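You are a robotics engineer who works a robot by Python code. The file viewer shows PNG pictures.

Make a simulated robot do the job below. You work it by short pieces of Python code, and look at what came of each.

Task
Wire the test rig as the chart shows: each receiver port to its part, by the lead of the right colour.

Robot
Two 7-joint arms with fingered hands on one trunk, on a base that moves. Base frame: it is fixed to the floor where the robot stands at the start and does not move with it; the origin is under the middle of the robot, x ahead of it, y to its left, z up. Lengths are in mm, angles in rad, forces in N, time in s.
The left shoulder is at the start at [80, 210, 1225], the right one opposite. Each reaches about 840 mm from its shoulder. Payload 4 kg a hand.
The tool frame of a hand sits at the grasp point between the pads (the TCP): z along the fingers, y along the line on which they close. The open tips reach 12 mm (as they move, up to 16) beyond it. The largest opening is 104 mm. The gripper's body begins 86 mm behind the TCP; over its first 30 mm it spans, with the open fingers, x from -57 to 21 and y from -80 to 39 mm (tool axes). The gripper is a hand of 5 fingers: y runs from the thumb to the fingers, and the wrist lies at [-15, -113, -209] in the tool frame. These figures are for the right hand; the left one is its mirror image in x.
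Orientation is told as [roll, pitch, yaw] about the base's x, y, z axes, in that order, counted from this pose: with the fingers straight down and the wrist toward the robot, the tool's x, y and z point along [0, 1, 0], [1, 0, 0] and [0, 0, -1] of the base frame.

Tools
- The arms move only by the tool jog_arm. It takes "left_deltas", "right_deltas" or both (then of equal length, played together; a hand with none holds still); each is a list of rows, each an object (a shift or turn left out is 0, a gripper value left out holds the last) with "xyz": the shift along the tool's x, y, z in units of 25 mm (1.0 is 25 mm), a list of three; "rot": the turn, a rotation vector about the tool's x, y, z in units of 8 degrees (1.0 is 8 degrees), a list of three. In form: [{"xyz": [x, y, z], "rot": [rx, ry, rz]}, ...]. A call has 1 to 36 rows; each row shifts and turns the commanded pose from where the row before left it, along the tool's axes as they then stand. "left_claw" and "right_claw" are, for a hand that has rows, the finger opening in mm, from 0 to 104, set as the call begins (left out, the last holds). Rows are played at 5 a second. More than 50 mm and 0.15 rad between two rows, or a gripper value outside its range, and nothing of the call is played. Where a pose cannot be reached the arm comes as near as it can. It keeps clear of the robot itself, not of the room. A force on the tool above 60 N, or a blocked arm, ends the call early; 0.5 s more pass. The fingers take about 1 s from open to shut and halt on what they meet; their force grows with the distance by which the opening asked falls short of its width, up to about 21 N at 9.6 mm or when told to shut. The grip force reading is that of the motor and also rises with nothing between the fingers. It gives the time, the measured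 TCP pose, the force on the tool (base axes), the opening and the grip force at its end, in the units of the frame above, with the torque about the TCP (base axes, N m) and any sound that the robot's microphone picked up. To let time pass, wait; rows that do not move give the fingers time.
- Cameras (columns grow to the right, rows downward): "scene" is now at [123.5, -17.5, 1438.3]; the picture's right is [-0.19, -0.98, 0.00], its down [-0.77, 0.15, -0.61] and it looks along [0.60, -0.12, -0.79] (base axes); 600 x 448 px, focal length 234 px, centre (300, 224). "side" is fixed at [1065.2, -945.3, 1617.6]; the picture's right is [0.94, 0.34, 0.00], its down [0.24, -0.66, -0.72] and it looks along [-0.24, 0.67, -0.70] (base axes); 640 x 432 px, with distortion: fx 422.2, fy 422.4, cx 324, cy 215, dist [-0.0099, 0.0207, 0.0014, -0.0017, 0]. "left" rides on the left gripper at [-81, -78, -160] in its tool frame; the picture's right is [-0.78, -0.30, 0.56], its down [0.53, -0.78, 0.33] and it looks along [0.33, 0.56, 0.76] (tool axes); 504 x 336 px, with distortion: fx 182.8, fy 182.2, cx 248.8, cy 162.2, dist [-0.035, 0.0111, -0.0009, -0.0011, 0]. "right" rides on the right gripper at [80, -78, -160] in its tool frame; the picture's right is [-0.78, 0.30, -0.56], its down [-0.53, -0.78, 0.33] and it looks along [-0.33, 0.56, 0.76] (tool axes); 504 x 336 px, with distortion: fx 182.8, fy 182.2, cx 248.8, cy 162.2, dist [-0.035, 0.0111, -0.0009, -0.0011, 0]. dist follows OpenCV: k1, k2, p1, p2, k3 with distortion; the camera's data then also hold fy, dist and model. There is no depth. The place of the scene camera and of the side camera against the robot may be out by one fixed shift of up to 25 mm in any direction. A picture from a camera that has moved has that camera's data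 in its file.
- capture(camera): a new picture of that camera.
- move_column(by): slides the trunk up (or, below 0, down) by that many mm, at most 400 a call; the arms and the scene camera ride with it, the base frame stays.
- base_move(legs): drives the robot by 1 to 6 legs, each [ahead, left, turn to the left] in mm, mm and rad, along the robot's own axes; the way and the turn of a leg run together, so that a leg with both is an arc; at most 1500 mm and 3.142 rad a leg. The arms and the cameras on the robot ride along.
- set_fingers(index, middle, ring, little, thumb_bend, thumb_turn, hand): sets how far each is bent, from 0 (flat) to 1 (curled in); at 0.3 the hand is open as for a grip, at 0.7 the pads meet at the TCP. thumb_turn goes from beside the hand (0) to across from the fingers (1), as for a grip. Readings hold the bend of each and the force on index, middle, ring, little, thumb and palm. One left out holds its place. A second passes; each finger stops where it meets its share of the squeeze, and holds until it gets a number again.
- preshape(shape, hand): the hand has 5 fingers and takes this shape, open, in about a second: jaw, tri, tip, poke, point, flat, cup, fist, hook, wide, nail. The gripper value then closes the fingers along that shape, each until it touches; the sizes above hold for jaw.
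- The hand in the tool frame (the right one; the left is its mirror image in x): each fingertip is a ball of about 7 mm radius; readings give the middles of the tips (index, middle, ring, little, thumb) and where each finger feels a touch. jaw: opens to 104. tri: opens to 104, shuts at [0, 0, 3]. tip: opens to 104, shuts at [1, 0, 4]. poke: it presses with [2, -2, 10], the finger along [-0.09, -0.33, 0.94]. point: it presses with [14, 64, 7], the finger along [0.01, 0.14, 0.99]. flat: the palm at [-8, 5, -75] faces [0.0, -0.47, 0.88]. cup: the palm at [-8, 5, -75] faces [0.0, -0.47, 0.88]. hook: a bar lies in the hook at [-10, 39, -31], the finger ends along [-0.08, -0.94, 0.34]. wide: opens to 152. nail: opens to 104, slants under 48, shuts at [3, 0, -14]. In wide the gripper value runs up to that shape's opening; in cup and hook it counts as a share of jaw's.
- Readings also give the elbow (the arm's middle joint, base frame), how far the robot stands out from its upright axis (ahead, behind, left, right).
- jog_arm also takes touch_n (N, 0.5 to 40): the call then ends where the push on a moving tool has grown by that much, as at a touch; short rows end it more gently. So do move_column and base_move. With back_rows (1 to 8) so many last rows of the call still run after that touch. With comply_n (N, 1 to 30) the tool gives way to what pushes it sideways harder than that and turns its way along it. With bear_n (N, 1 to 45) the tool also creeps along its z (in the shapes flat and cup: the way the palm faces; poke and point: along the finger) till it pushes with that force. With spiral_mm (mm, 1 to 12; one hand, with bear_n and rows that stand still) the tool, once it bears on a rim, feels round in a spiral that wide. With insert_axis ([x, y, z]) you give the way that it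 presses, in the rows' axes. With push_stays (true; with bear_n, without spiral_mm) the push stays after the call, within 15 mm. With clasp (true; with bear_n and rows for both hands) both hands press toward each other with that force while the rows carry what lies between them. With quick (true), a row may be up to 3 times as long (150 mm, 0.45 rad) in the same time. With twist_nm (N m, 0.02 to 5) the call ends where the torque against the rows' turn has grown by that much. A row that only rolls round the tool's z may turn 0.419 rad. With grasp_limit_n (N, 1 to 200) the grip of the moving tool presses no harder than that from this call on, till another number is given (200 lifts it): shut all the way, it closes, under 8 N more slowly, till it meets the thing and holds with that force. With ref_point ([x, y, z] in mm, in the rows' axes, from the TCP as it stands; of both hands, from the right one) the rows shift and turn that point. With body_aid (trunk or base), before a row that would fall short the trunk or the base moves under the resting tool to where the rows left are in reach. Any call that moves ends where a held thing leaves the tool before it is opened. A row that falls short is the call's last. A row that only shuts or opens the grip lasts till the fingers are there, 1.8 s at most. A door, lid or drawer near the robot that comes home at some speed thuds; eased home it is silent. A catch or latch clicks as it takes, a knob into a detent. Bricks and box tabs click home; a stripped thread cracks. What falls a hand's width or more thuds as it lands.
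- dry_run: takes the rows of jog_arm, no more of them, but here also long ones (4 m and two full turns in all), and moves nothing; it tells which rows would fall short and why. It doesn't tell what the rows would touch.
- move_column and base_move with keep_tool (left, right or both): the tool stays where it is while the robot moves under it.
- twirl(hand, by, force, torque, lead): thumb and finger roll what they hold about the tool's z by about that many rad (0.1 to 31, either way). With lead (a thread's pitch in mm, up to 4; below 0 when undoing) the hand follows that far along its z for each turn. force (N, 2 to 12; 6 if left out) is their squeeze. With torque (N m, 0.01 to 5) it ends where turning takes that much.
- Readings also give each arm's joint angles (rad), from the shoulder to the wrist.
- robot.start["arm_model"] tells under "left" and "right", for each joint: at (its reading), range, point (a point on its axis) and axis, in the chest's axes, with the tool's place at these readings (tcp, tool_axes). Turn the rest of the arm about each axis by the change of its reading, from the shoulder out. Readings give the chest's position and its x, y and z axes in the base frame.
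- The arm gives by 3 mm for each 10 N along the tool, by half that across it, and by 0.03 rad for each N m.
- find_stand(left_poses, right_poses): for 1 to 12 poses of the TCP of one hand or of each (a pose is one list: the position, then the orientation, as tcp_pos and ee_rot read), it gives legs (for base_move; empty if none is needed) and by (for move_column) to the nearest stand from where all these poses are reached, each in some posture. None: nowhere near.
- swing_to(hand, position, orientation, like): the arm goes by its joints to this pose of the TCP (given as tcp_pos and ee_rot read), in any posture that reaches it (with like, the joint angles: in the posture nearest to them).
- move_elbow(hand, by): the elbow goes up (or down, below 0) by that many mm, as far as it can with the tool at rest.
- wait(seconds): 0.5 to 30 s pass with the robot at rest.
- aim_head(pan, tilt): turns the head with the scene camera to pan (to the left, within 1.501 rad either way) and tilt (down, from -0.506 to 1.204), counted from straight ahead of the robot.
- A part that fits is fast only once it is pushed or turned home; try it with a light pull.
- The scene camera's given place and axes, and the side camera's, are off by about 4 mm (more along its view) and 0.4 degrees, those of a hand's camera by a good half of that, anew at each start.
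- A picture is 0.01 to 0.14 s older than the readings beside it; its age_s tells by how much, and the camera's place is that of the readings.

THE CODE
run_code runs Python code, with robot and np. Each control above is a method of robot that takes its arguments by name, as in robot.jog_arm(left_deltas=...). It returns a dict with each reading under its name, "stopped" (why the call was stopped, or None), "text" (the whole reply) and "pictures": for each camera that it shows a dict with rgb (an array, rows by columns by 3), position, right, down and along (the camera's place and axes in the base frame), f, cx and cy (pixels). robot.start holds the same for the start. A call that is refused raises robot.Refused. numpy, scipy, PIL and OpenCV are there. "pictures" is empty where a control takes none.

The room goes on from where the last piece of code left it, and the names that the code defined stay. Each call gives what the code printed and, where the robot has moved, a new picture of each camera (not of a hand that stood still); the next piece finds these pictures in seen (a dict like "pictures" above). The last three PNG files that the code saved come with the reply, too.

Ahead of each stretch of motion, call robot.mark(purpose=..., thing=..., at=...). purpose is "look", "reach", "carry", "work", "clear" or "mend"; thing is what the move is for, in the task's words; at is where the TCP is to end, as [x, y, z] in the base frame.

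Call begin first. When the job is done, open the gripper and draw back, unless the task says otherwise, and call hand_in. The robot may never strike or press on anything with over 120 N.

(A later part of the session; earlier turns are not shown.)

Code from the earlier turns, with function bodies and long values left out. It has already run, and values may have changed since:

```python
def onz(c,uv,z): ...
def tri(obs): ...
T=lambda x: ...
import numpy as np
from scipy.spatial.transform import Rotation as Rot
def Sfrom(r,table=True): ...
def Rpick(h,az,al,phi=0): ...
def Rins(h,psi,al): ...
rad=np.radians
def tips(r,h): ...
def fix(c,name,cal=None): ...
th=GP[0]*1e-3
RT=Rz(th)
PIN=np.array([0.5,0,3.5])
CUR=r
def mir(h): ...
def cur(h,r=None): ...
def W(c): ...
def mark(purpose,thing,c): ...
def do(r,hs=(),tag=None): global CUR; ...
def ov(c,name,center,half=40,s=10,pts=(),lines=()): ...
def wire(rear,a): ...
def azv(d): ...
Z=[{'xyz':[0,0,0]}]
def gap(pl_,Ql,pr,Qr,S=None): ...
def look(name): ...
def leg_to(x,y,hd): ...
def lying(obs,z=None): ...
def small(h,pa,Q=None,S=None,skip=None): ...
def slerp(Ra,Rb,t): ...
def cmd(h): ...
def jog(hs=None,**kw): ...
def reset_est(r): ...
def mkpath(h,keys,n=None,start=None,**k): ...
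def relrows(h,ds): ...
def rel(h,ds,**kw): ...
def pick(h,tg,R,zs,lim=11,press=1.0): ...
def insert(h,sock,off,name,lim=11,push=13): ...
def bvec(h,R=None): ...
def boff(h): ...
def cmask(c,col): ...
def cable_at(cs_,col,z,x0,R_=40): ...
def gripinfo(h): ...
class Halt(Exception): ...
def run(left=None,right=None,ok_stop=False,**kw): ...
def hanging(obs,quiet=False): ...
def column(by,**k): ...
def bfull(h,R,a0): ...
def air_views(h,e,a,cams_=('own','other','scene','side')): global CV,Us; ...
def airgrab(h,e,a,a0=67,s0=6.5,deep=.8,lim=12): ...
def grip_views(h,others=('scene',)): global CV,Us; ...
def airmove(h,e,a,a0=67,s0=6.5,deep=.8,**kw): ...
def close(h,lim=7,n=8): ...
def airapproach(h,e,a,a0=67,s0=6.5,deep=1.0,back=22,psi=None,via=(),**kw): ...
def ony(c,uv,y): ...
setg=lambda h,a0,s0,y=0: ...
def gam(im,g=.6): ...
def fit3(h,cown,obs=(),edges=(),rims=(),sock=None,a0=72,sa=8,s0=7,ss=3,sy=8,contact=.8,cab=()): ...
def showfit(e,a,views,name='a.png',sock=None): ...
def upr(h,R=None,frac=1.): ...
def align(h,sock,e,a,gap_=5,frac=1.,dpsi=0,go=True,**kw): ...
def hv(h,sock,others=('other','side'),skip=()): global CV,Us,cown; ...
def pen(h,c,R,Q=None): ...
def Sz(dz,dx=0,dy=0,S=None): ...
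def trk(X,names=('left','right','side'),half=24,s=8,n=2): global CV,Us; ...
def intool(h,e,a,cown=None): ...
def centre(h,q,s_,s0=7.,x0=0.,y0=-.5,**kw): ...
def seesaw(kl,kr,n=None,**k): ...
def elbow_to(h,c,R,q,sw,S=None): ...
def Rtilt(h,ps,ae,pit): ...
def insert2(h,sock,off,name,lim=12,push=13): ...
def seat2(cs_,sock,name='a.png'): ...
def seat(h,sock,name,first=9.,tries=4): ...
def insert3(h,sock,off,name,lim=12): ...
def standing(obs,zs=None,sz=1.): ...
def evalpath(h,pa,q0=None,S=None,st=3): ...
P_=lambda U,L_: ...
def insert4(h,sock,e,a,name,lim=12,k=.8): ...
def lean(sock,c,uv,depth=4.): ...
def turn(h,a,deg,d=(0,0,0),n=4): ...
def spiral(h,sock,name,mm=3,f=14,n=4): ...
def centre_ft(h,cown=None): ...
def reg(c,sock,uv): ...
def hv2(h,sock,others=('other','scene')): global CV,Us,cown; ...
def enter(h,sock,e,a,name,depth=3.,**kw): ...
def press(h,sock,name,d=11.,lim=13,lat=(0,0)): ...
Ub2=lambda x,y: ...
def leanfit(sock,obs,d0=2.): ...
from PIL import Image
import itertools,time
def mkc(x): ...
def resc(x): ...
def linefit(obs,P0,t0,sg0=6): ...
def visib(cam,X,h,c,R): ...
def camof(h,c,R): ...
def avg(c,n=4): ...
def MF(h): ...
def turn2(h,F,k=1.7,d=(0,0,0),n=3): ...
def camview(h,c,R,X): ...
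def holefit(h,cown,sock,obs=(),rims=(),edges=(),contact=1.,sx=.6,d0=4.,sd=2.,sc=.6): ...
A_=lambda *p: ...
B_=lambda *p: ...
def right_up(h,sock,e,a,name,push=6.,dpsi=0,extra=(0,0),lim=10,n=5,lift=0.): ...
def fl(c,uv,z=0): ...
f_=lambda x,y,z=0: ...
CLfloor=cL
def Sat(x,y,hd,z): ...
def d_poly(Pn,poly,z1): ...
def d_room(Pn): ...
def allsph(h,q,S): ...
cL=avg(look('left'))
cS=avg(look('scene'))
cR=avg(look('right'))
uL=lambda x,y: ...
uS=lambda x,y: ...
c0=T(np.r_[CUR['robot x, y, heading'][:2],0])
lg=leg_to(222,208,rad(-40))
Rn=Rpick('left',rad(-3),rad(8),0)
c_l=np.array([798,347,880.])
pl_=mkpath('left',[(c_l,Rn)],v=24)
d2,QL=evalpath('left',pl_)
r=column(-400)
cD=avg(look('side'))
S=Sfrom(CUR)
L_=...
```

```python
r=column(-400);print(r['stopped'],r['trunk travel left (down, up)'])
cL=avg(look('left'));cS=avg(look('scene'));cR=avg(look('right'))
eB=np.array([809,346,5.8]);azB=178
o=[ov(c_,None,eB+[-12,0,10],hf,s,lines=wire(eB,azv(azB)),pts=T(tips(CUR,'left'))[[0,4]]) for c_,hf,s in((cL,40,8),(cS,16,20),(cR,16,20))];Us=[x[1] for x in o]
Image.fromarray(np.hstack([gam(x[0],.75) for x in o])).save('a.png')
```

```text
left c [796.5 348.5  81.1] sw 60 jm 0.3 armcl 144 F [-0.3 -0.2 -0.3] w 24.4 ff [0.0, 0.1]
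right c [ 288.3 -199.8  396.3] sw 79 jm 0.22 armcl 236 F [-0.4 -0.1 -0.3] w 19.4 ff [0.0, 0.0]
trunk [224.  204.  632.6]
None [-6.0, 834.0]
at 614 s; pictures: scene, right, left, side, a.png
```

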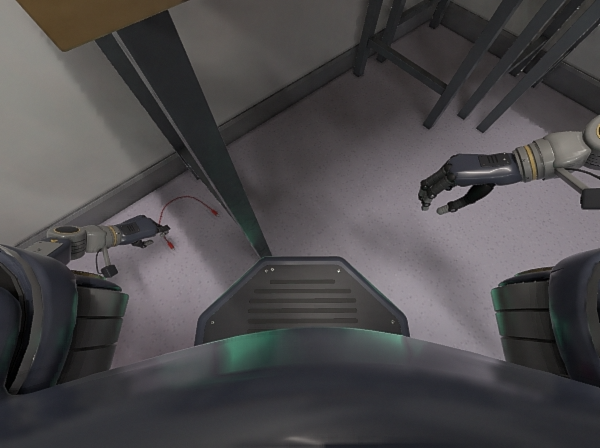

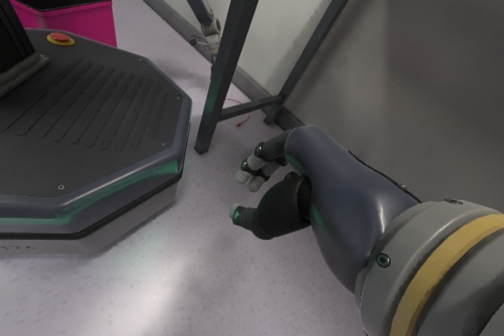

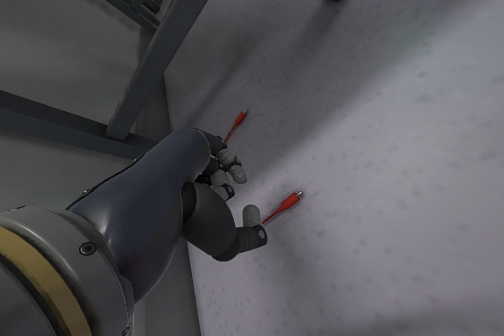

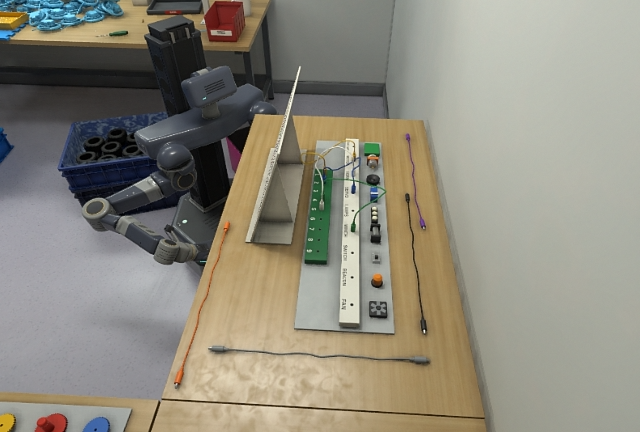

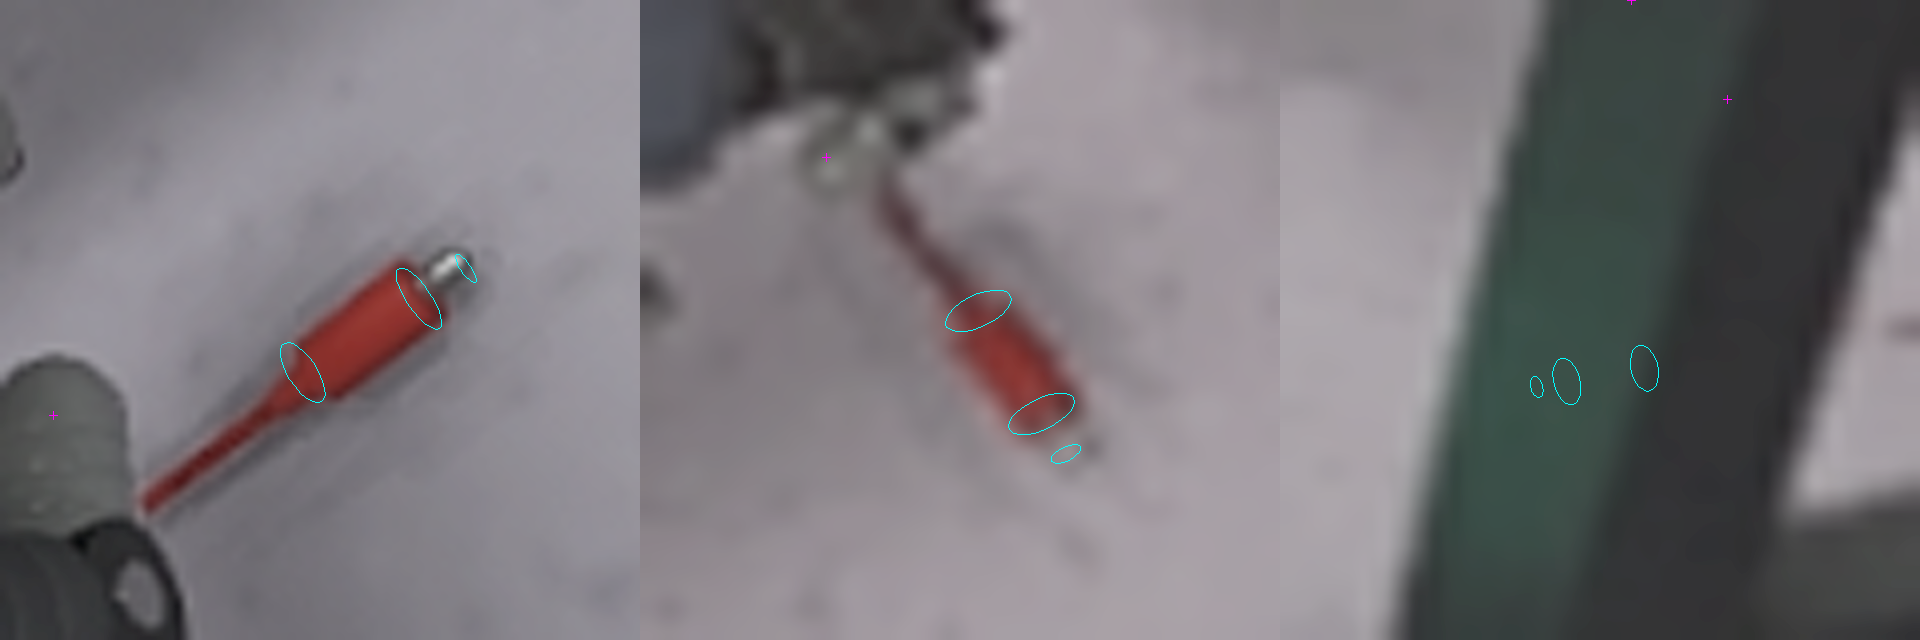

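```python
e,az=lying([(cL,Us[0](306,376),Us[0](423,290)),(cS,Us[1](342,322),Us[1](408,412))],z=5.8)
def nailpose(h,X,R):
    ft=np.array(CUR[h+'_fingertips']);m=(ft[0]+ft[4])/2;return X-R@(m-PIN*mir(h))
Rn=Rpick('left',rad(az-180),rad(5),0);Xp=e+azv(az)*11.5
c1=nailpose('left',np.r_[Xp[:2],24],Rn);c2=nailpose('left',np.r_[Xp[:2],4],Rn)
pl_=mkpath('left',[(c1,Rn)],v=14,ramp=1.5);d2,QL=evalpath('left',pl_+[(c2,Rn)]);print(d2,QL[-1].round(2),c1,c2);assert d2['err']<1 and d2['jm']>.1
mark('mend','red lead on the floor',c2+[0,0,4])
r=run(left=pl_)
cL=avg(look('left'));cS=avg(look('scene'))
o=[ov(c_,None,e+azv(az)*12+[0,0,6],hf,s,lines=wire(e,azv(az)),pts=T(tips(CUR,'left'))[[0,4]]) for c_,hf,s in((cL,40,8),(cS,16,20))];Us=[x[1] for x in o]
Image.fromarray(np.hstack([gam(x[0],.75) for x in o])).save('a.png');print(T(tips(CUR,'left'))[[0,4]].round(1))
```

```text
rear [808.1 347.    5.8] az -178.1 res [ 0.9 -0.6 -0.7  0.3 -0.8 -0.6 -0.1  0.3 -0.1]
{'j2': 1.08, 'jm': 0.21, 'q6': 0.79, 'arm': 144, 'body': 162, 'hcl': 199, 'err': 0.0, 'dq': 0.2} [ 1.23  0.79 -2.    0.24 -0.55  0.95  0.79] [799.29 346.21   6.16] [799.29 346.21 -13.84]
left c [799.  345.    2.7] sw 54 jm 0.41 armcl 144 F [0.5 0.  1.1] w 24.4 ff [0.0, 0.1]
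  err {'left': [-0.3, -1.2, -3.5]}
[[797.2 326.   20.4]
 [795.3 364.8  20.6]]
at 616 s; pictures: scene, left, side, a.png
```

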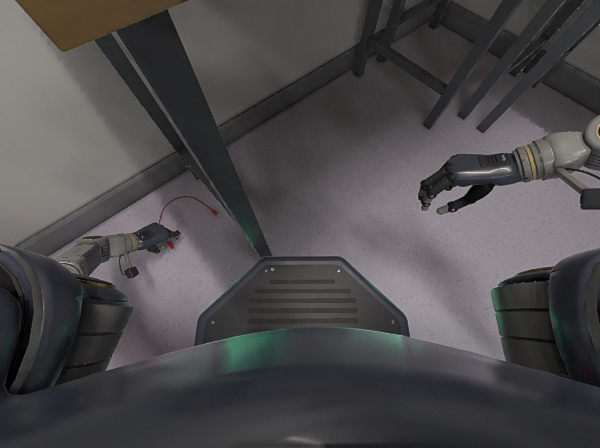

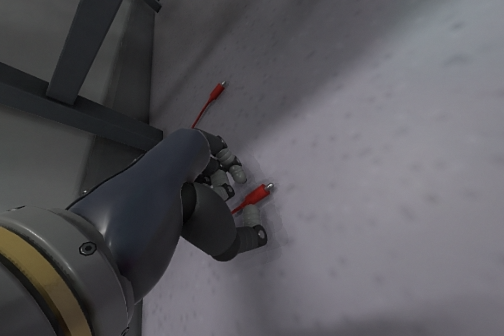

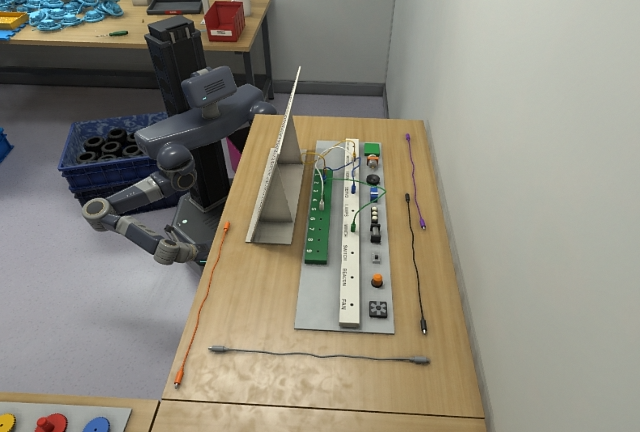

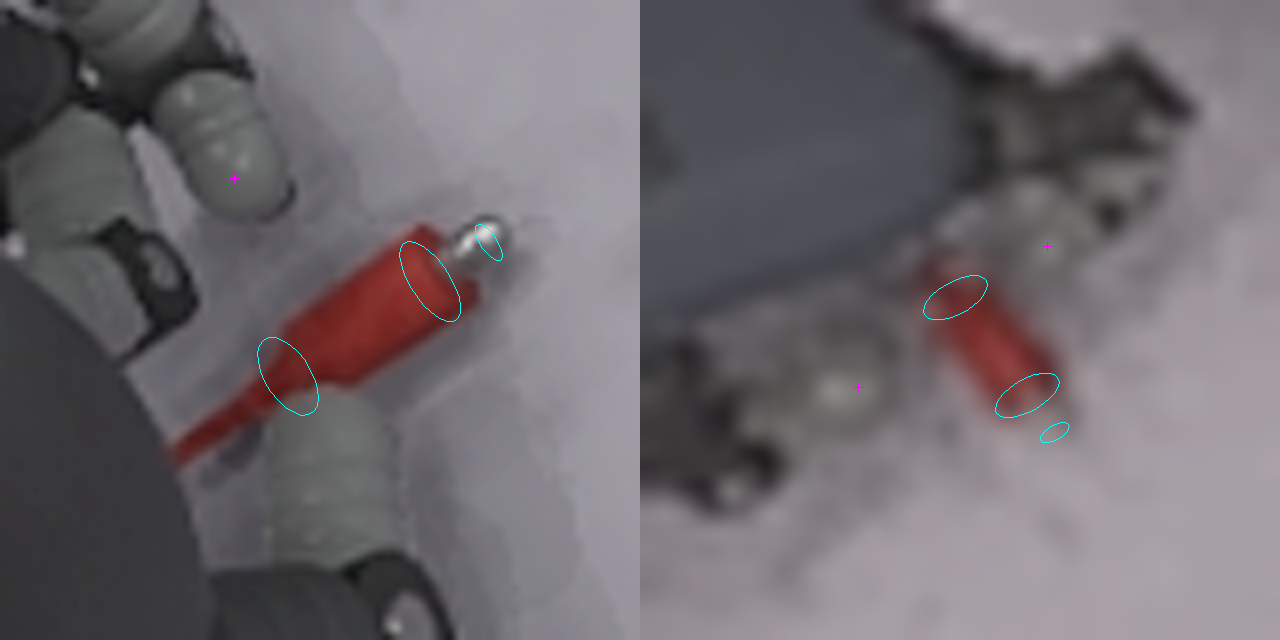

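```python
e,az=lying([(cL,Us[0](305,366),Us[0](446,268)),(cS,Us[1](316,303),Us[1](388,392))],z=5.8)
def nailpick(h,Xp,R,zs,lim=6):
    ft=T(tips(CUR,h))[[0,4]];m=ft.mean(0);dz=m[2]-zs-10.5;dxy=np.r_[Xp[:2]-m[:2],0];n=max(2,int(np.ceil(dz/4)))
    r=rel(h,[dxy/n-[0,0,dz/n]]*n+[[0,0,-.8]]*10,hs=(),touch_n=2.5)
    ft=T(tips(CUR,h))[[0,4]];print('touch',r['stopped'] is not None,'tips z',(ft[:,2]-zs).round(1),'dxy',(ft.mean(0)-Xp)[:2].round(1),r[h+'_finger forces'])
    assert r['stopped'] is not None
    r=jog(**{h+'_deltas':Z*8,h+'_claw':0},grasp_limit_n=lim,bear_n=3);reset_est(r);gripinfo(h);print('  tip z',(T(tips(r,h))[[0,4],2]-zs).round(1));return r
r=nailpick('left',e+azv(az)*12,Rn,0.)
cL=avg(look('left'));cS=avg(look('scene'))
o=[ov(c_,None,e+azv(az)*12+[0,0,6],hf,s,pts=T(tips(CUR,'left'))[[0,4]]) for c_,hf,s in((cL,32,10),(cS,16,20))];Us=[x[1] for x in o]
Image.fromarray(np.hstack([gam(x[0],.75) for x in o])).save('a.png')
```

```text
rear [805.4 347.1   5.8] az -177.0 res [-0.6  0.3 -0.2  0.   0.7  0.7  1.   1.5 -0. ]
NOTE ['stopped in row 11 (left hand): touch']
touch True tips z [7.8 8.3] dxy [ 0.3 -0.3] [2.5, 0.0, 0.1, 0.0, 0.1, 0.1]
left c [797.2 345.8 -10.7] sw 53 jm 0.28 armcl 144 F [-1.1  0.   3.7] w 8.1 ff [9.5, 5.7]
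  tips [[-3.8, 8.7, -14.3], [9.1, -3.9, -56.6], [-2.8, -13.5, -15.9]] touch [[-4.8, 8.6, -10.6], None, None, None, [-2.5, -6.4, -14.1]] [9.5, 0.0, 0.1, 0.1, 5.7, 0.0]
  tip z [6.7 8.3]
at 623 s; pictures: scene, left, side, a.png
```

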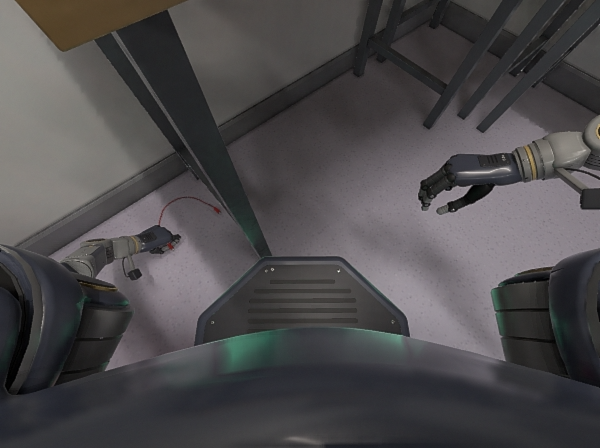

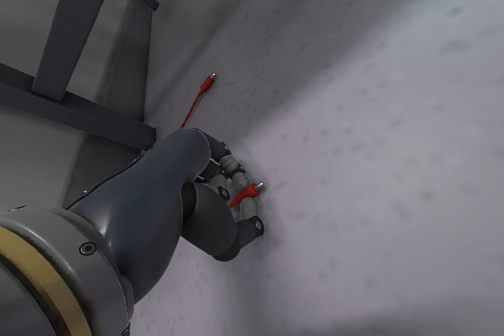

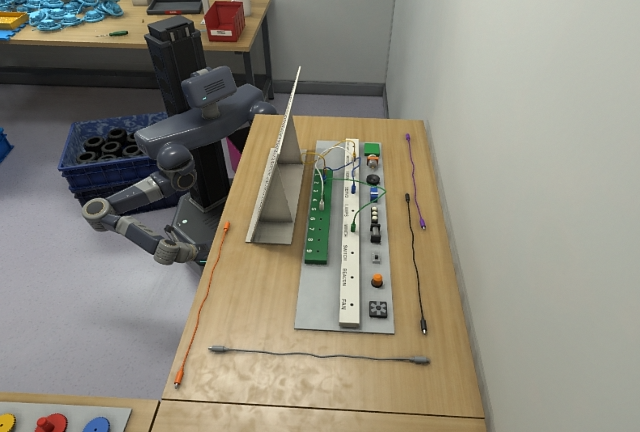

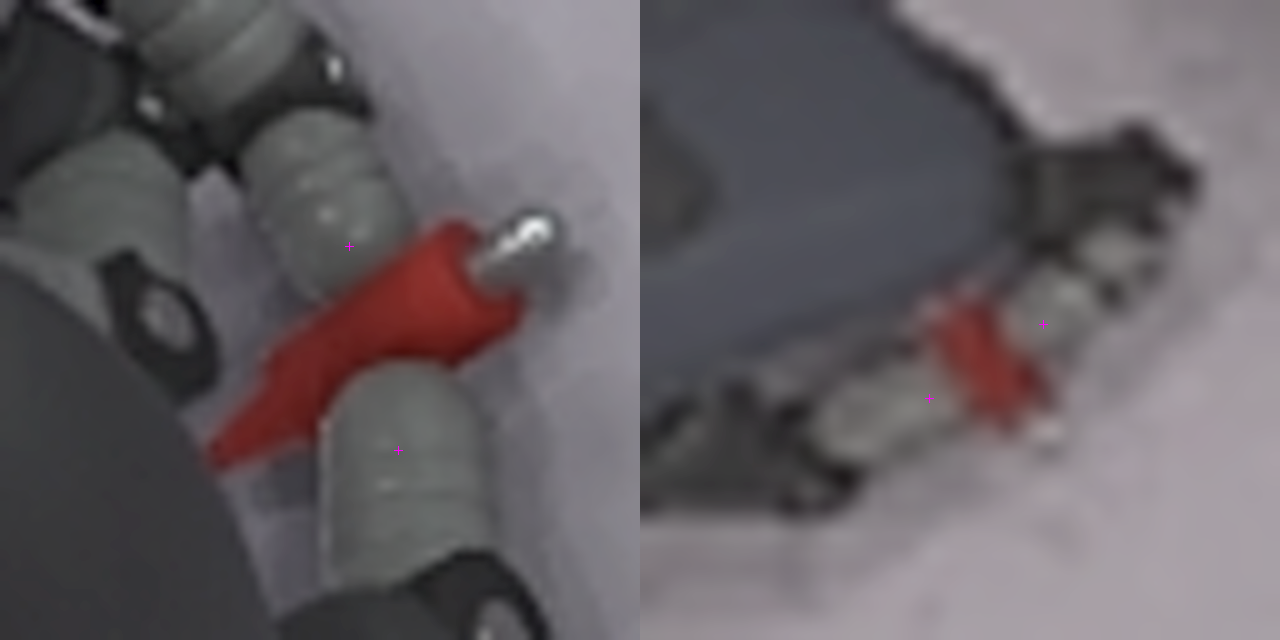

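```python
mark('mend','red lead: lift it from the floor',cur('left')[0]+[0,0,48])
r=rel('left',[[0,0,8]]*6+[[0,0,0]]*2);gripinfo('left');print(r['left_finger_force'])
cL=avg(look('left'));cS=avg(look('scene'));X=T(tips(CUR,'left'))[[0,4]].mean(0)
o=[ov(c_,None,X,hf,s,pts=T(tips(CUR,'left'))[[0,4]]) for c_,hf,s in((cL,32,10),(cS,16,20))];Us=[x[1] for x in o]
Image.fromarray(np.hstack([gam(x[0],.75) for x in o])).save('a.png')
```

```text
left c [796.1 346.7  37.3] sw 56 jm 0.39 armcl 144 F [-0.9  0.5  0.5] w 7.6 ff [4.8, 4.8]
  tips [[-3.6, 10.2, -14.2], [9.6, -2.5, -59.0], [-3.2, -12.5, -14.9]] touch [[-3.7, 4.4, -12.1], None, None, None, [-2.8, -6.6, -14.5]] [4.8, 0.0, 0.1, 0.0, 4.8, 0.0]
5.7
at 628 s; pictures: scene, left, side, a.png
```

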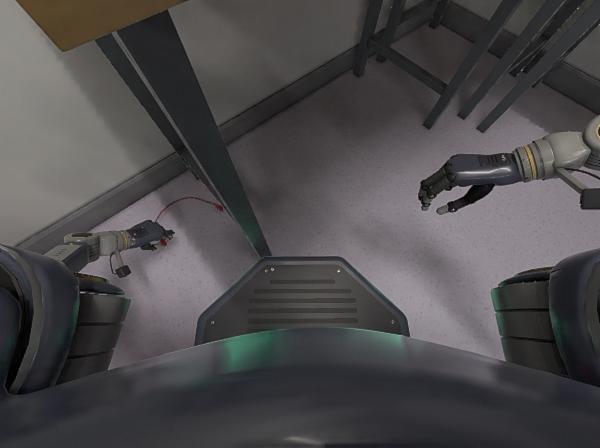

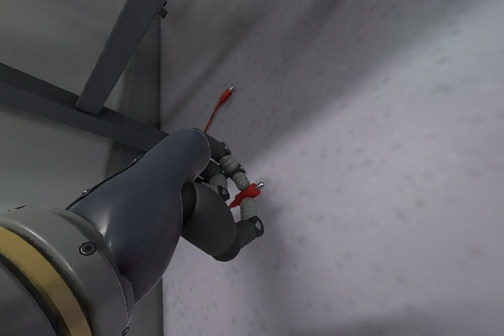

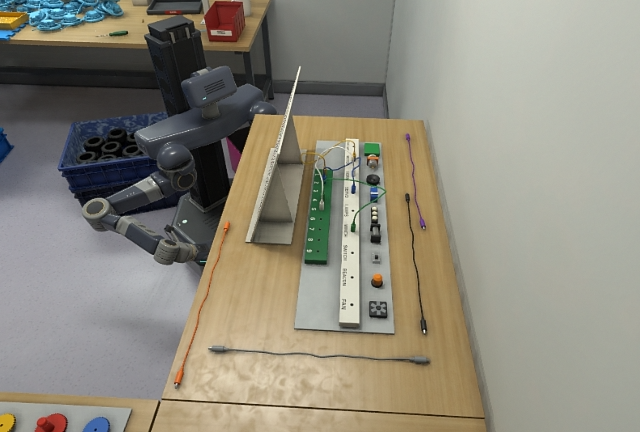

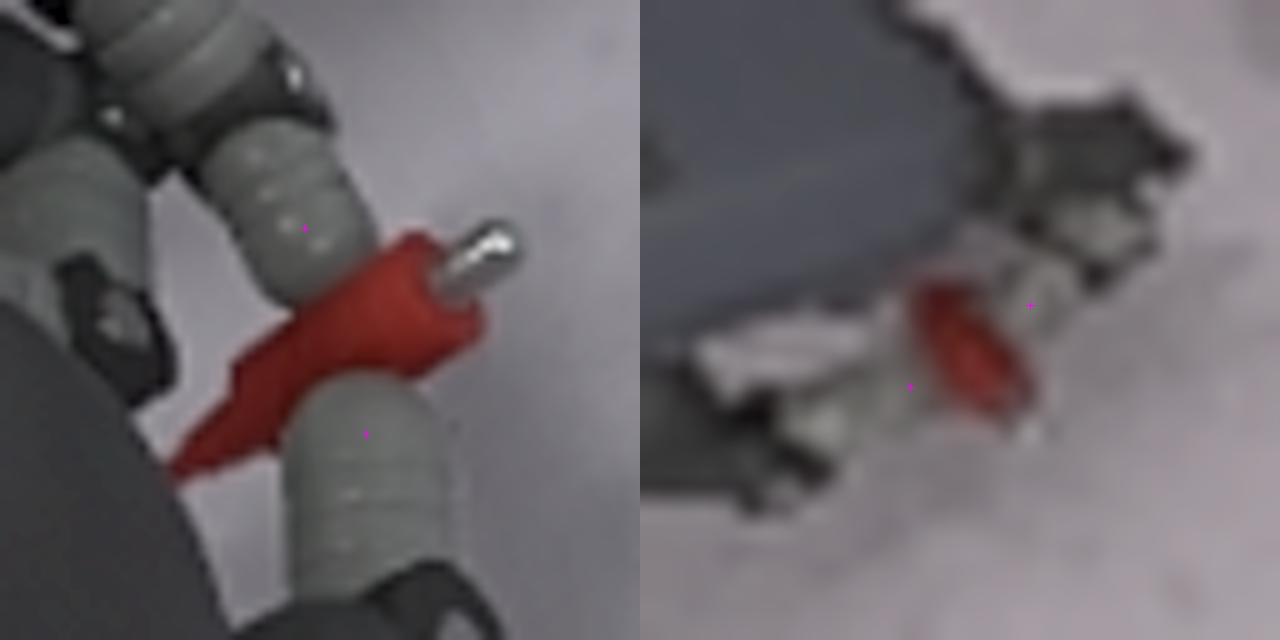

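```python
mark('mend','red lead: lift it from the floor',cur('left')[0]+[0,0,400])
r=column(400);print(r['stopped']);gripinfo('left');print(r['left_finger_force'])
cL=look('left');cS=look('scene');X=T(tips(CUR,'left'))[[0,4]].mean(0)
o=[ov(c_,None,X,hf,s,pts=T(tips(CUR,'left'))[[0,4]]) for c_,hf,s in((cL,32,10),(cS,16,20))];Us=[x[1] for x in o]
Image.fromarray(np.hstack([gam(x[0],.75) for x in o])).save('a.png')
```

```text
left c [796.  347.3 436.5] sw 56 jm 0.38 armcl 208 F [-0.3  0.5  0.2] w 7.6 ff [4.8, 4.9]
right c [ 286.7 -199.5  794.9] sw 79 jm 0.22 armcl 244 F [0.3 0.3 1.2] w 19.4 ff [0.0, 0.1]
trunk [ 223.4  204.1 1031.8]
None
  tips [[-3.6, 10.2, -14.2], [9.6, -2.5, -59.0], [-3.2, -12.5, -14.9]] touch [[-3.2, 4.8, -12.8], None, None, None, [-3.1, -7.3, -13.9]] [4.8, 0.0, 0.1, 0.0, 4.9, 0.0]
5.8
at 634 s; pictures: scene, right, left, side, a.png
```

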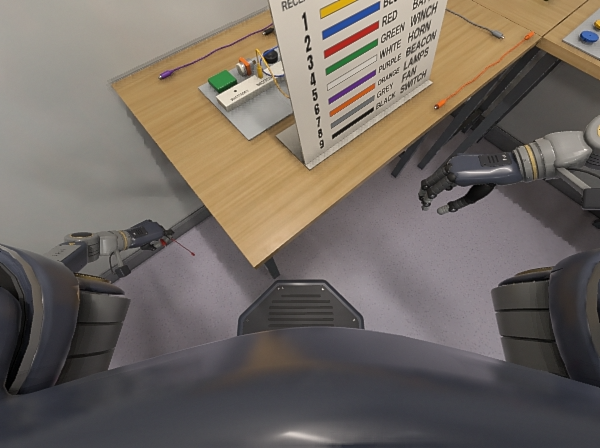

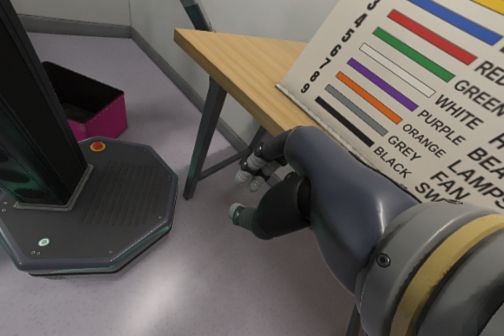

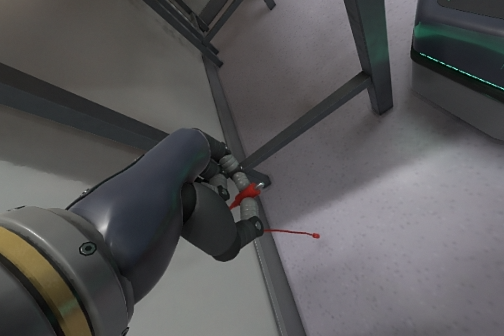

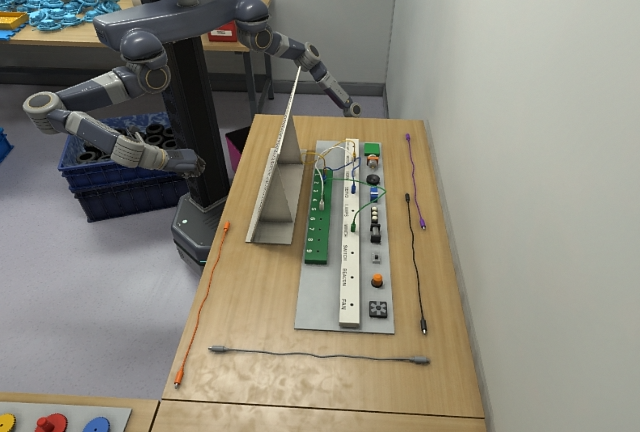

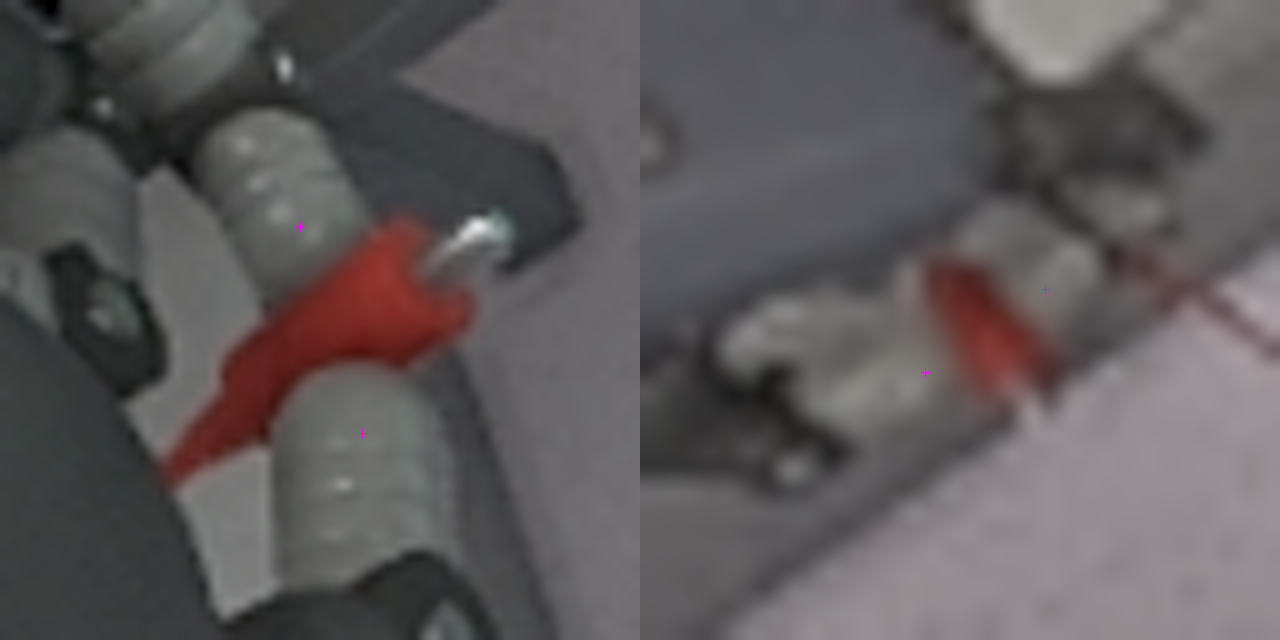

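```python
X,er=tri([(cL,(316,236)),(cS,(193,254))]);print('other plug',T(X).round(),er,'rel',(T(X)-T(tips(CUR,'left'))[[0,4]].mean(0)).round())
r=column(396);print(r['stopped']);gripinfo('left')
S0=Sfrom(CUR);S1=Sat(430,-286,0,S0[0][2]);qL=np.array(CUR['left_joint angles'])
def moveS(c,R,Sa,Sb): dR=Sb[1]@Sa[1].T;return Sb[0]+dR@(c-Sa[0]),dR@R
for ps,Np,pit in itertools.product([70,90,110],[(760,-40),(800,10)],[0,20]):
    Rf=Rins('left',rad(ps),rad(90));Rf=Rot.from_rotvec(np.cross([0,0,-1.],Rf[:,1])*rad(pit)).as_matrix()@Rf
    Fp=np.r_[Np,1195]-55*Rf[:,0]*[1,1,0];Fw=Fp+[20,190,25]
    cw_,Rw_=moveS(Fw,Rf,S1,S0);pa=mkpath('left',[(cw_,Rw_)]);d2,QL=evalpath('left',pa)
    pb=mkpath('left',[(Fp+[0,0,25],Rf),(Fp,Rf)],start=(Fw,Rf));d3,Q3=evalpath('left',pb,QL[-1],S1)
    print(ps,Np,pit,cw_.round(),{k:d2[k] for k in('j2','jm','q6','err')},{k:d3[k] for k in('j2','jm','q6','body','err')},Q3[-1].round(1))
```

```text
other plug [878. 364.  67.] [0.1, 0.1] rel [  87.   15. -387.]
left c [796.6 346.2 832.2] sw 56 jm 0.38 armcl 206 F [ 0.7  0.4 -0.1] w 7.6 ff [4.7, 4.6]
right c [ 288.6 -201.2 1189. ] sw 79 jm 0.22 armcl 459 F [-0.3 -0.5 -0.4] w 19.4 ff [0.0, 0.0]
trunk [ 225.8  203.3 1426. ]
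None
  tips [[-3.1, 9.2, -13.4], [9.6, -2.5, -59.0], [-3.2, -12.5, -14.9]] touch [[-2.3, 4.4, -11.1], None, None, None, [-2.9, -7.9, -13.2]] [4.7, 0.0, 0.1, 0.0, 4.6, 0.0]
70 (760, -40) 0 [ 717.  332. 1219.] {'j2': 1.98, 'jm': 0.07, 'q6': 0.78, 'err': 0.0} {'j2': 2.17, 'jm': -0.01, 'q6': 0.61, 'body': 180, 'err': 0.0} [ 1.6  2.1 -2.   2.3 -0.5  0.6  1.8]
70 (760, -40) 20 [ 717.  332. 1219.] {'j2': 1.73, 'jm': 0.03, 'q6': 0.82, 'err': 0.0} {'j2': 1.95, 'jm': -0.01, 'q6': 0.8, 'body': 193, 'err': 0.0} [ 1.8  1.9 -2.1  2.1 -0.3  0.8  1.2]
70 (800, 10) 0 [ 780.  344. 1219.] {'j2': 1.9, 'jm': 0.22, 'q6': 0.81, 'err': 0.0} {'j2': 2.08, 'jm': 0.08, 'q6': 0.78, 'body': 191, 'err': 0.0} [ 1.6  2.  -2.   2.1 -0.5  0.8  1.7]
70 (800, 10) 20 [ 780.  344. 1219.] {'j2': 1.67, 'jm': 0.2, 'q6': 0.82, 'err': 0.0} {'j2': 1.77, 'jm': 0.05, 'q6': 0.99, 'body': 207, 'err': 0.0} [ 1.8  1.7 -2.   1.9 -0.4  1.   1.4]
90 (760, -40) 0 [ 726.  348. 1219.] {'j2': 1.93, 'jm': 0.2, 'q6': 0.81, 'err': 0.0} {'j2': 2.08, 'jm': 0.08, 'q6': 0.91, 'body': 192, 'err': 0.0} [ 1.6  2.  -1.9  2.1 -0.6  0.9  1.5]
90 (760, -40) 20 [ 726.  348. 1219.] {'j2': 1.71, 'jm': 0.23, 'q6': 0.82, 'err': 0.0} {'j2': 1.79, 'jm': 0.14, 'q6': 1.17, 'body': 211, 'err': 0.0} [ 1.7  1.7 -2.   1.9 -0.5  1.2  1.3]
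90 (800, 10) 0 [ 789.  361. 1219.] {'j2': 1.85, 'jm': 0.31, 'q6': 0.82, 'err': 0.0} {'j2': 2.01, 'jm': 0.15, 'q6': 1.08, 'body': 200, 'err': 0.0} [ 1.5  2.  -2.   1.9 -0.6  1.1  1.4]
90 (800, 10) 20 [ 789.  361. 1219.] {'j2': 1.65, 'jm': 0.07, 'q6': 0.83, 'err': 0.0} {'j2': 1.75, 'jm': 0.12, 'q6': 1.33, 'body': 216, 'err': 0.0} [ 1.6  1.7 -2.   1.7 -0.4  1.3  1.3]
110 (760, -40) 0 [ 741.  361. 1219.] {'j2': 1.91, 'jm': 0.26, 'q6': 0.82, 'err': 0.0} {'j2': 2.03, 'jm': 0.13, 'q6': 1.17, 'body': 198, 'err': 0.0} [ 1.5  2.  -1.9  2.  -0.6  1.2  1.3]
110 (760, -40) 20 [ 741.  361. 1219.] {'j2': 1.7, 'jm': -0.01, 'q6': 0.83, 'err': 0.0} {'j2': 1.78, 'jm': 0.03, 'q6': 1.44, 'body': 216, 'err': 0.0} [ 1.5  1.7 -2.   1.7 -0.5  1.4  1.1]
110 (800, 10) 0 [ 804.  373. 1219.] {'j2': 1.83, 'jm': 0.2, 'q6': 0.82, 'err': 0.0} {'j2': 1.98, 'jm': 0.19, 'q6': 1.32, 'body': 203, 'err': 0.0} [ 1.4  1.9 -2.   1.7 -0.6  1.3  1.2]
110 (800, 10) 20 [ 804.  373. 1219.] {'j2': 1.77, 'jm': 0.02, 'q6': 0.84, 'err': 39.6} {'j2': 1.97, 'jm': 0.02, 'q6': 1.53, 'body': 197, 'err': 0.0} [ 1.3  1.9 -2.3  1.5 -0.2  1.5  0.8]
at 641 s; pictures: scene, right, left, side
```

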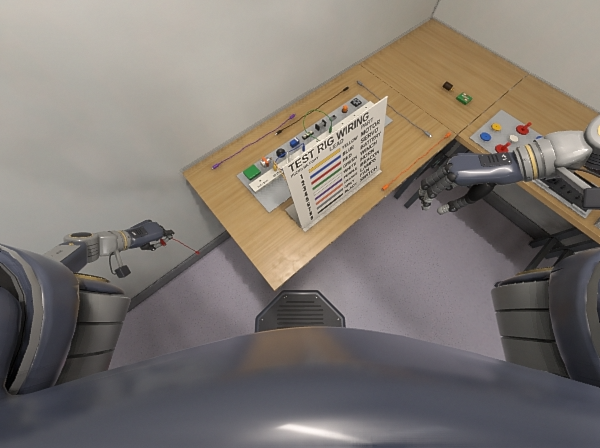

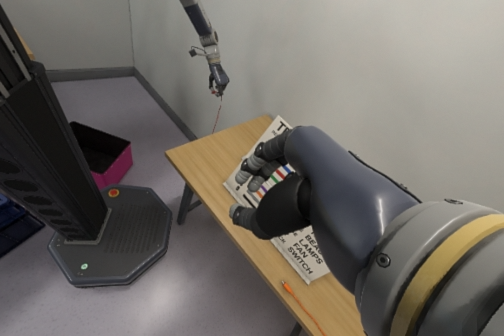

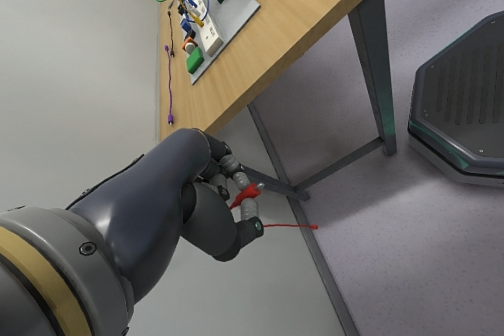

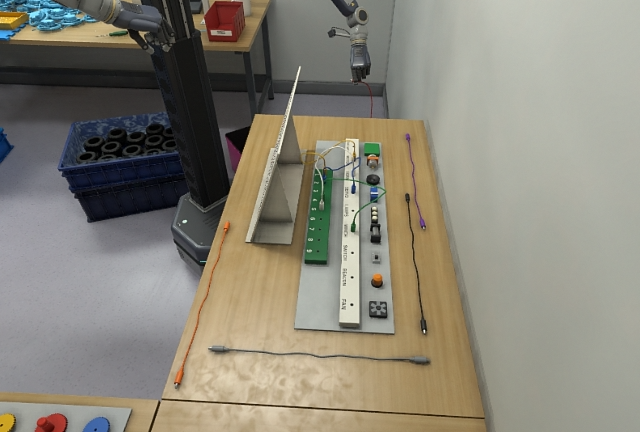

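```python
S1=Sat(430,-265,0,S0[0][2]);best_=None
for ps,Np,pit in itertools.product([90,110,125],[(750,-40)],[20,32]):
    Rf=Rins('left',rad(ps),rad(90));Rf=Rot.from_rotvec(np.cross([0,0,-1.],Rf[:,1])*rad(pit)).as_matrix()@Rf
    Fp=np.r_[Np,1198]-87*Rf[:,0]*[1,1,0];Fw=np.array([Fp[0]+30,150,1228])
    cw_,Rw_=moveS(Fw,Rf,S1,S0);pa=mkpath('left',[(cw_,Rw_)],v=28,ramp=4);d2,QL=evalpath('left',pa)
    pb=mkpath('left',[(Fp+[0,0,25],Rf),(Fp,Rf)],start=(Fw,Rf));d3,Q3=evalpath('left',pb,QL[-1],S1)
    sc=min(d2['jm'],d3['jm'],1.95-d3['j2'])-10*max(d2['err'],d3['err'])
    print(ps,pit,cw_.round(),{k:d2[k] for k in('j2','jm','q6','err')},{k:d3[k] for k in('j2','jm','q6','body','err')},Q3[-1].round(1))
    if best_ is None or sc>best_[0]: best_=(sc,ps,pit,pa,Rf,Fp,Fw)
sc,ps,pit,pa,Rf,Fp,Fw=best_;print('chosen',ps,pit,sc);assert sc>.05
mark('carry','red lead back to the rig',pa[-1][0])
r=run(left=pa);gripinfo('left')
x0,y0,h0=CUR['robot x, y, heading'];l1=leg_to(170,-70,rad(-16))
sv=CUR['robot x, y, heading'];CUR['robot x, y, heading']=[*(RT@np.array([170,-70,0.]))[:2],th+rad(-16)];l2=leg_to(428,-268,0);CUR['robot x, y, heading']=sv;print(l1,l2)
mark('carry','red lead back to the rig',Fw)
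r=do(robot.base_move(legs=[l1,l2]),['left','right']);reset_est(r);print(r['stopped'],T(np.r_[r['robot x, y, heading'][:2],0]),np.degrees(r['robot x, y, heading'][2]-th),Sfrom(r)[0]);gripinfo('left')
```

```text
90 20 [ 688.  353. 1228.] {'j2': 1.76, 'jm': 0.12, 'q6': 0.82, 'err': 0.0} {'j2': 1.83, 'jm': 0.01, 'q6': 1.12, 'body': 201, 'err': 0.0} [ 1.8  1.8 -2.   2.1 -0.5  1.1  1.3]
90 32 [ 688.  353. 1228.] {'j2': 1.63, 'jm': 0.12, 'q6': 0.82, 'err': 0.0} {'j2': 1.67, 'jm': -0.0, 'q6': 1.28, 'body': 207, 'err': 0.0} [ 1.8  1.6 -2.1  2.  -0.4  1.3  1.2]
110 20 [ 692.  350. 1228.] {'j2': 1.76, 'jm': 0.1, 'q6': 0.82, 'err': 0.0} {'j2': 1.82, 'jm': 0.14, 'q6': 1.41, 'body': 212, 'err': 0.0} [ 1.6  1.8 -2.   1.9 -0.5  1.4  1.1]
110 32 [ 692.  350. 1228.] {'j2': 1.8, 'jm': -0.01, 'q6': 0.82, 'err': 0.0} {'j2': 1.93, 'jm': 0.04, 'q6': 1.48, 'body': 205, 'err': 0.0} [ 1.4  1.9 -2.3  1.8 -0.2  1.5  0.8]
125 20 [ 700.  343. 1227.] {'j2': 1.76, 'jm': -0.0, 'q6': 0.82, 'err': 0.0} {'j2': 1.82, 'jm': 0.03, 'q6': 1.59, 'body': 214, 'err': 0.0} [ 1.4  1.8 -2.   1.8 -0.5  1.6  1. ]
125 32 [ 700.  343. 1227.] {'j2': 1.88, 'jm': -0.01, 'q6': 0.83, 'err': 21.7} {'j2': 2.02, 'jm': -0.01, 'q6': 1.63, 'body': 186, 'err': 0.0} [ 1.1  2.  -2.5  1.6 -0.1  1.6  0.6]
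chosen 110 20 0.1
left c [ 692.9  349.2 1228. ] sw 108 jm 0.1 armcl 150 F [-0.4 -0.1 -0.7] w 6.0 ff [4.9, 4.9]
  err {'left': [0.5, -0.5, 0.5]}
  tips [[-4.6, 9.4, -13.3], [9.1, -1.6, -58.4], [-3.2, -12.5, -14.9]] touch [[-3.5, 4.5, -12.8], None, None, None, [-3.0, -7.4, -12.6]] [4.9, 0.0, 0.1, 0.1, 4.9, 0.1]
[81.58361784975628, -269.55593109969175, 0.42194407381988375] [283.9672179219773, -160.68802481611084, 0.2792526803190927]
left c [ 692.7  150.1 1227.9] sw 108 jm 0.1 armcl 231 F [-0.3 -0.7  0.9] w 6.3 ff [5.3, 5.3]
right c [ 740.3 -531.7 1189.9] sw 80 jm 0.22 armcl 249 F [ 0.4 -0.4  0.6] w 19.4 ff [0.0, 0.0]
None [ 429.38 -267.73    0.  ] 0.3325014953134093 [ 430.82 -265.03 1426.5 ]
  tips [[-4.6, 9.4, -13.3], [9.1, -1.6, -58.4], [-3.2, -12.5, -14.9]] touch [[-2.8, 3.6, -11.3], None, None, None, [-3.3, -8.0, -13.2]] [5.3, 0.0, 0.0, 0.0, 5.3, 0.0]
at 651 s; pictures: scene, right, left, side
```

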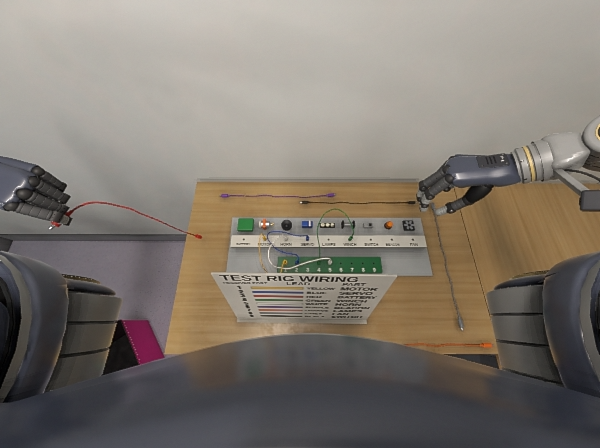

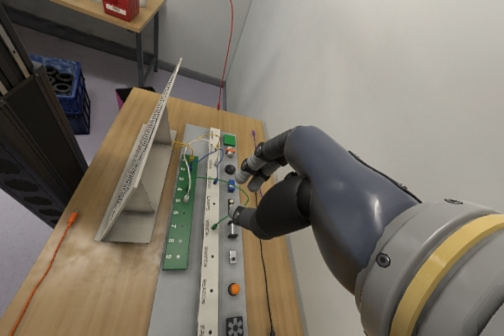

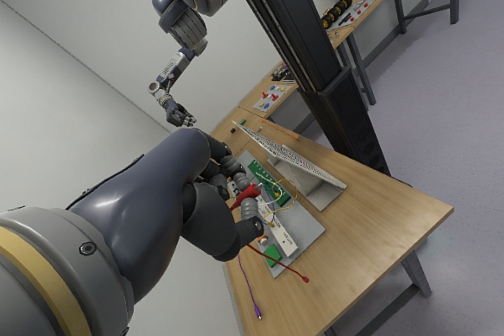

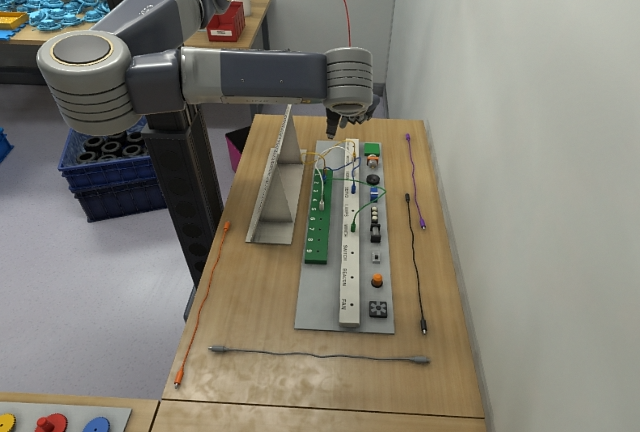

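```python
cs_={n:fix(seen[n],n) for n in('scene','right','left')}
X,er=tri([(cs_['scene'],(198,236)),(cs_['right'],(219,106.5)),(cs_['left'],(306,279))]);X=T(X);cc,R=cmd('left');off=X-cc;print(X.round(),er,off.round())
Fp=np.array([748-off[0],-42-off[1],804+22-off[2]+14])
pl_=mkpath('left',[(Fp,R)],n=22,ramp=8);d2,QL=evalpath('left',pl_);print(d2,Fp)
cr,Rr=cmd('right');Rw=Rins('right',rad(60),rad(72));cw=np.array([785,-90,905.])
paR=mkpath('right',[([800,-330,1080],slerp(Rr,Rw,.6)),(cw+[0,-40,60],Rw),(cw,Rw)],n=22);d1,Q1=evalpath('right',paR);print(d1,Q1[-1].round(2));small('right',paR,Q1);g=gap(pl_,QL,paR,Q1);print(g)
assert g>20 and d1['err']<1 and d2['err']<1 and d1['arm']>25 and d2['j2']<1.95
mark('carry','red lead: other plug to the right hand',Fp)
r=run(left=pl_,right=paR,right_claw=26);gripinfo('left')
trk(np.array([748,-42,835.]),names=('right','scene','side'),half=40,s=8,n=2)
```

```text
[788.  84. 867.] [1.8, 3.2, 2.8] [  95.  -66. -361.]
{'j2': 1.77, 'jm': 0.1, 'q6': 1.52, 'arm': 227, 'body': 215, 'hcl': 127, 'err': 0.0, 'dq': 0.04} [ 653.21   23.83 1201.33]
{'j2': 1.44, 'jm': 0.24, 'q6': 0.27, 'arm': 106, 'body': 105, 'hcl': 75, 'err': 0.0, 'dq': 0.16} [-0.04  0.97 -1.97  1.05  1.35 -0.27  0.25]
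  rig 69@21 table 110 {}
181
left c [ 651.5   23.9 1202.2] sw 101 jm 0.2 armcl 276 F [-0.7 -0.6 -0.1] w 6.3 ff [5.4, 5.4]
right c [786.1 -89.2 905.4] sw 117 jm 0.61 armcl 103 F [0.  0.1 0.2] w 24.3 ff [0.1, 0.0]
  err {'left': [-1.7, 0.0, 0.9], 'right': [1.1, 0.8, 0.4]}
  tips [[-4.6, 9.4, -13.3], [9.1, -1.6, -58.4], [-3.2, -12.5, -14.9]] touch [[-3.5, 2.9, -12.3], None, None, None, [-3.3, -7.7, -13.1]] [5.4, 0.0, 0.0, 0.1, 5.4, 0.0]
at 658 s; pictures: scene, right, left, side, a.png
```

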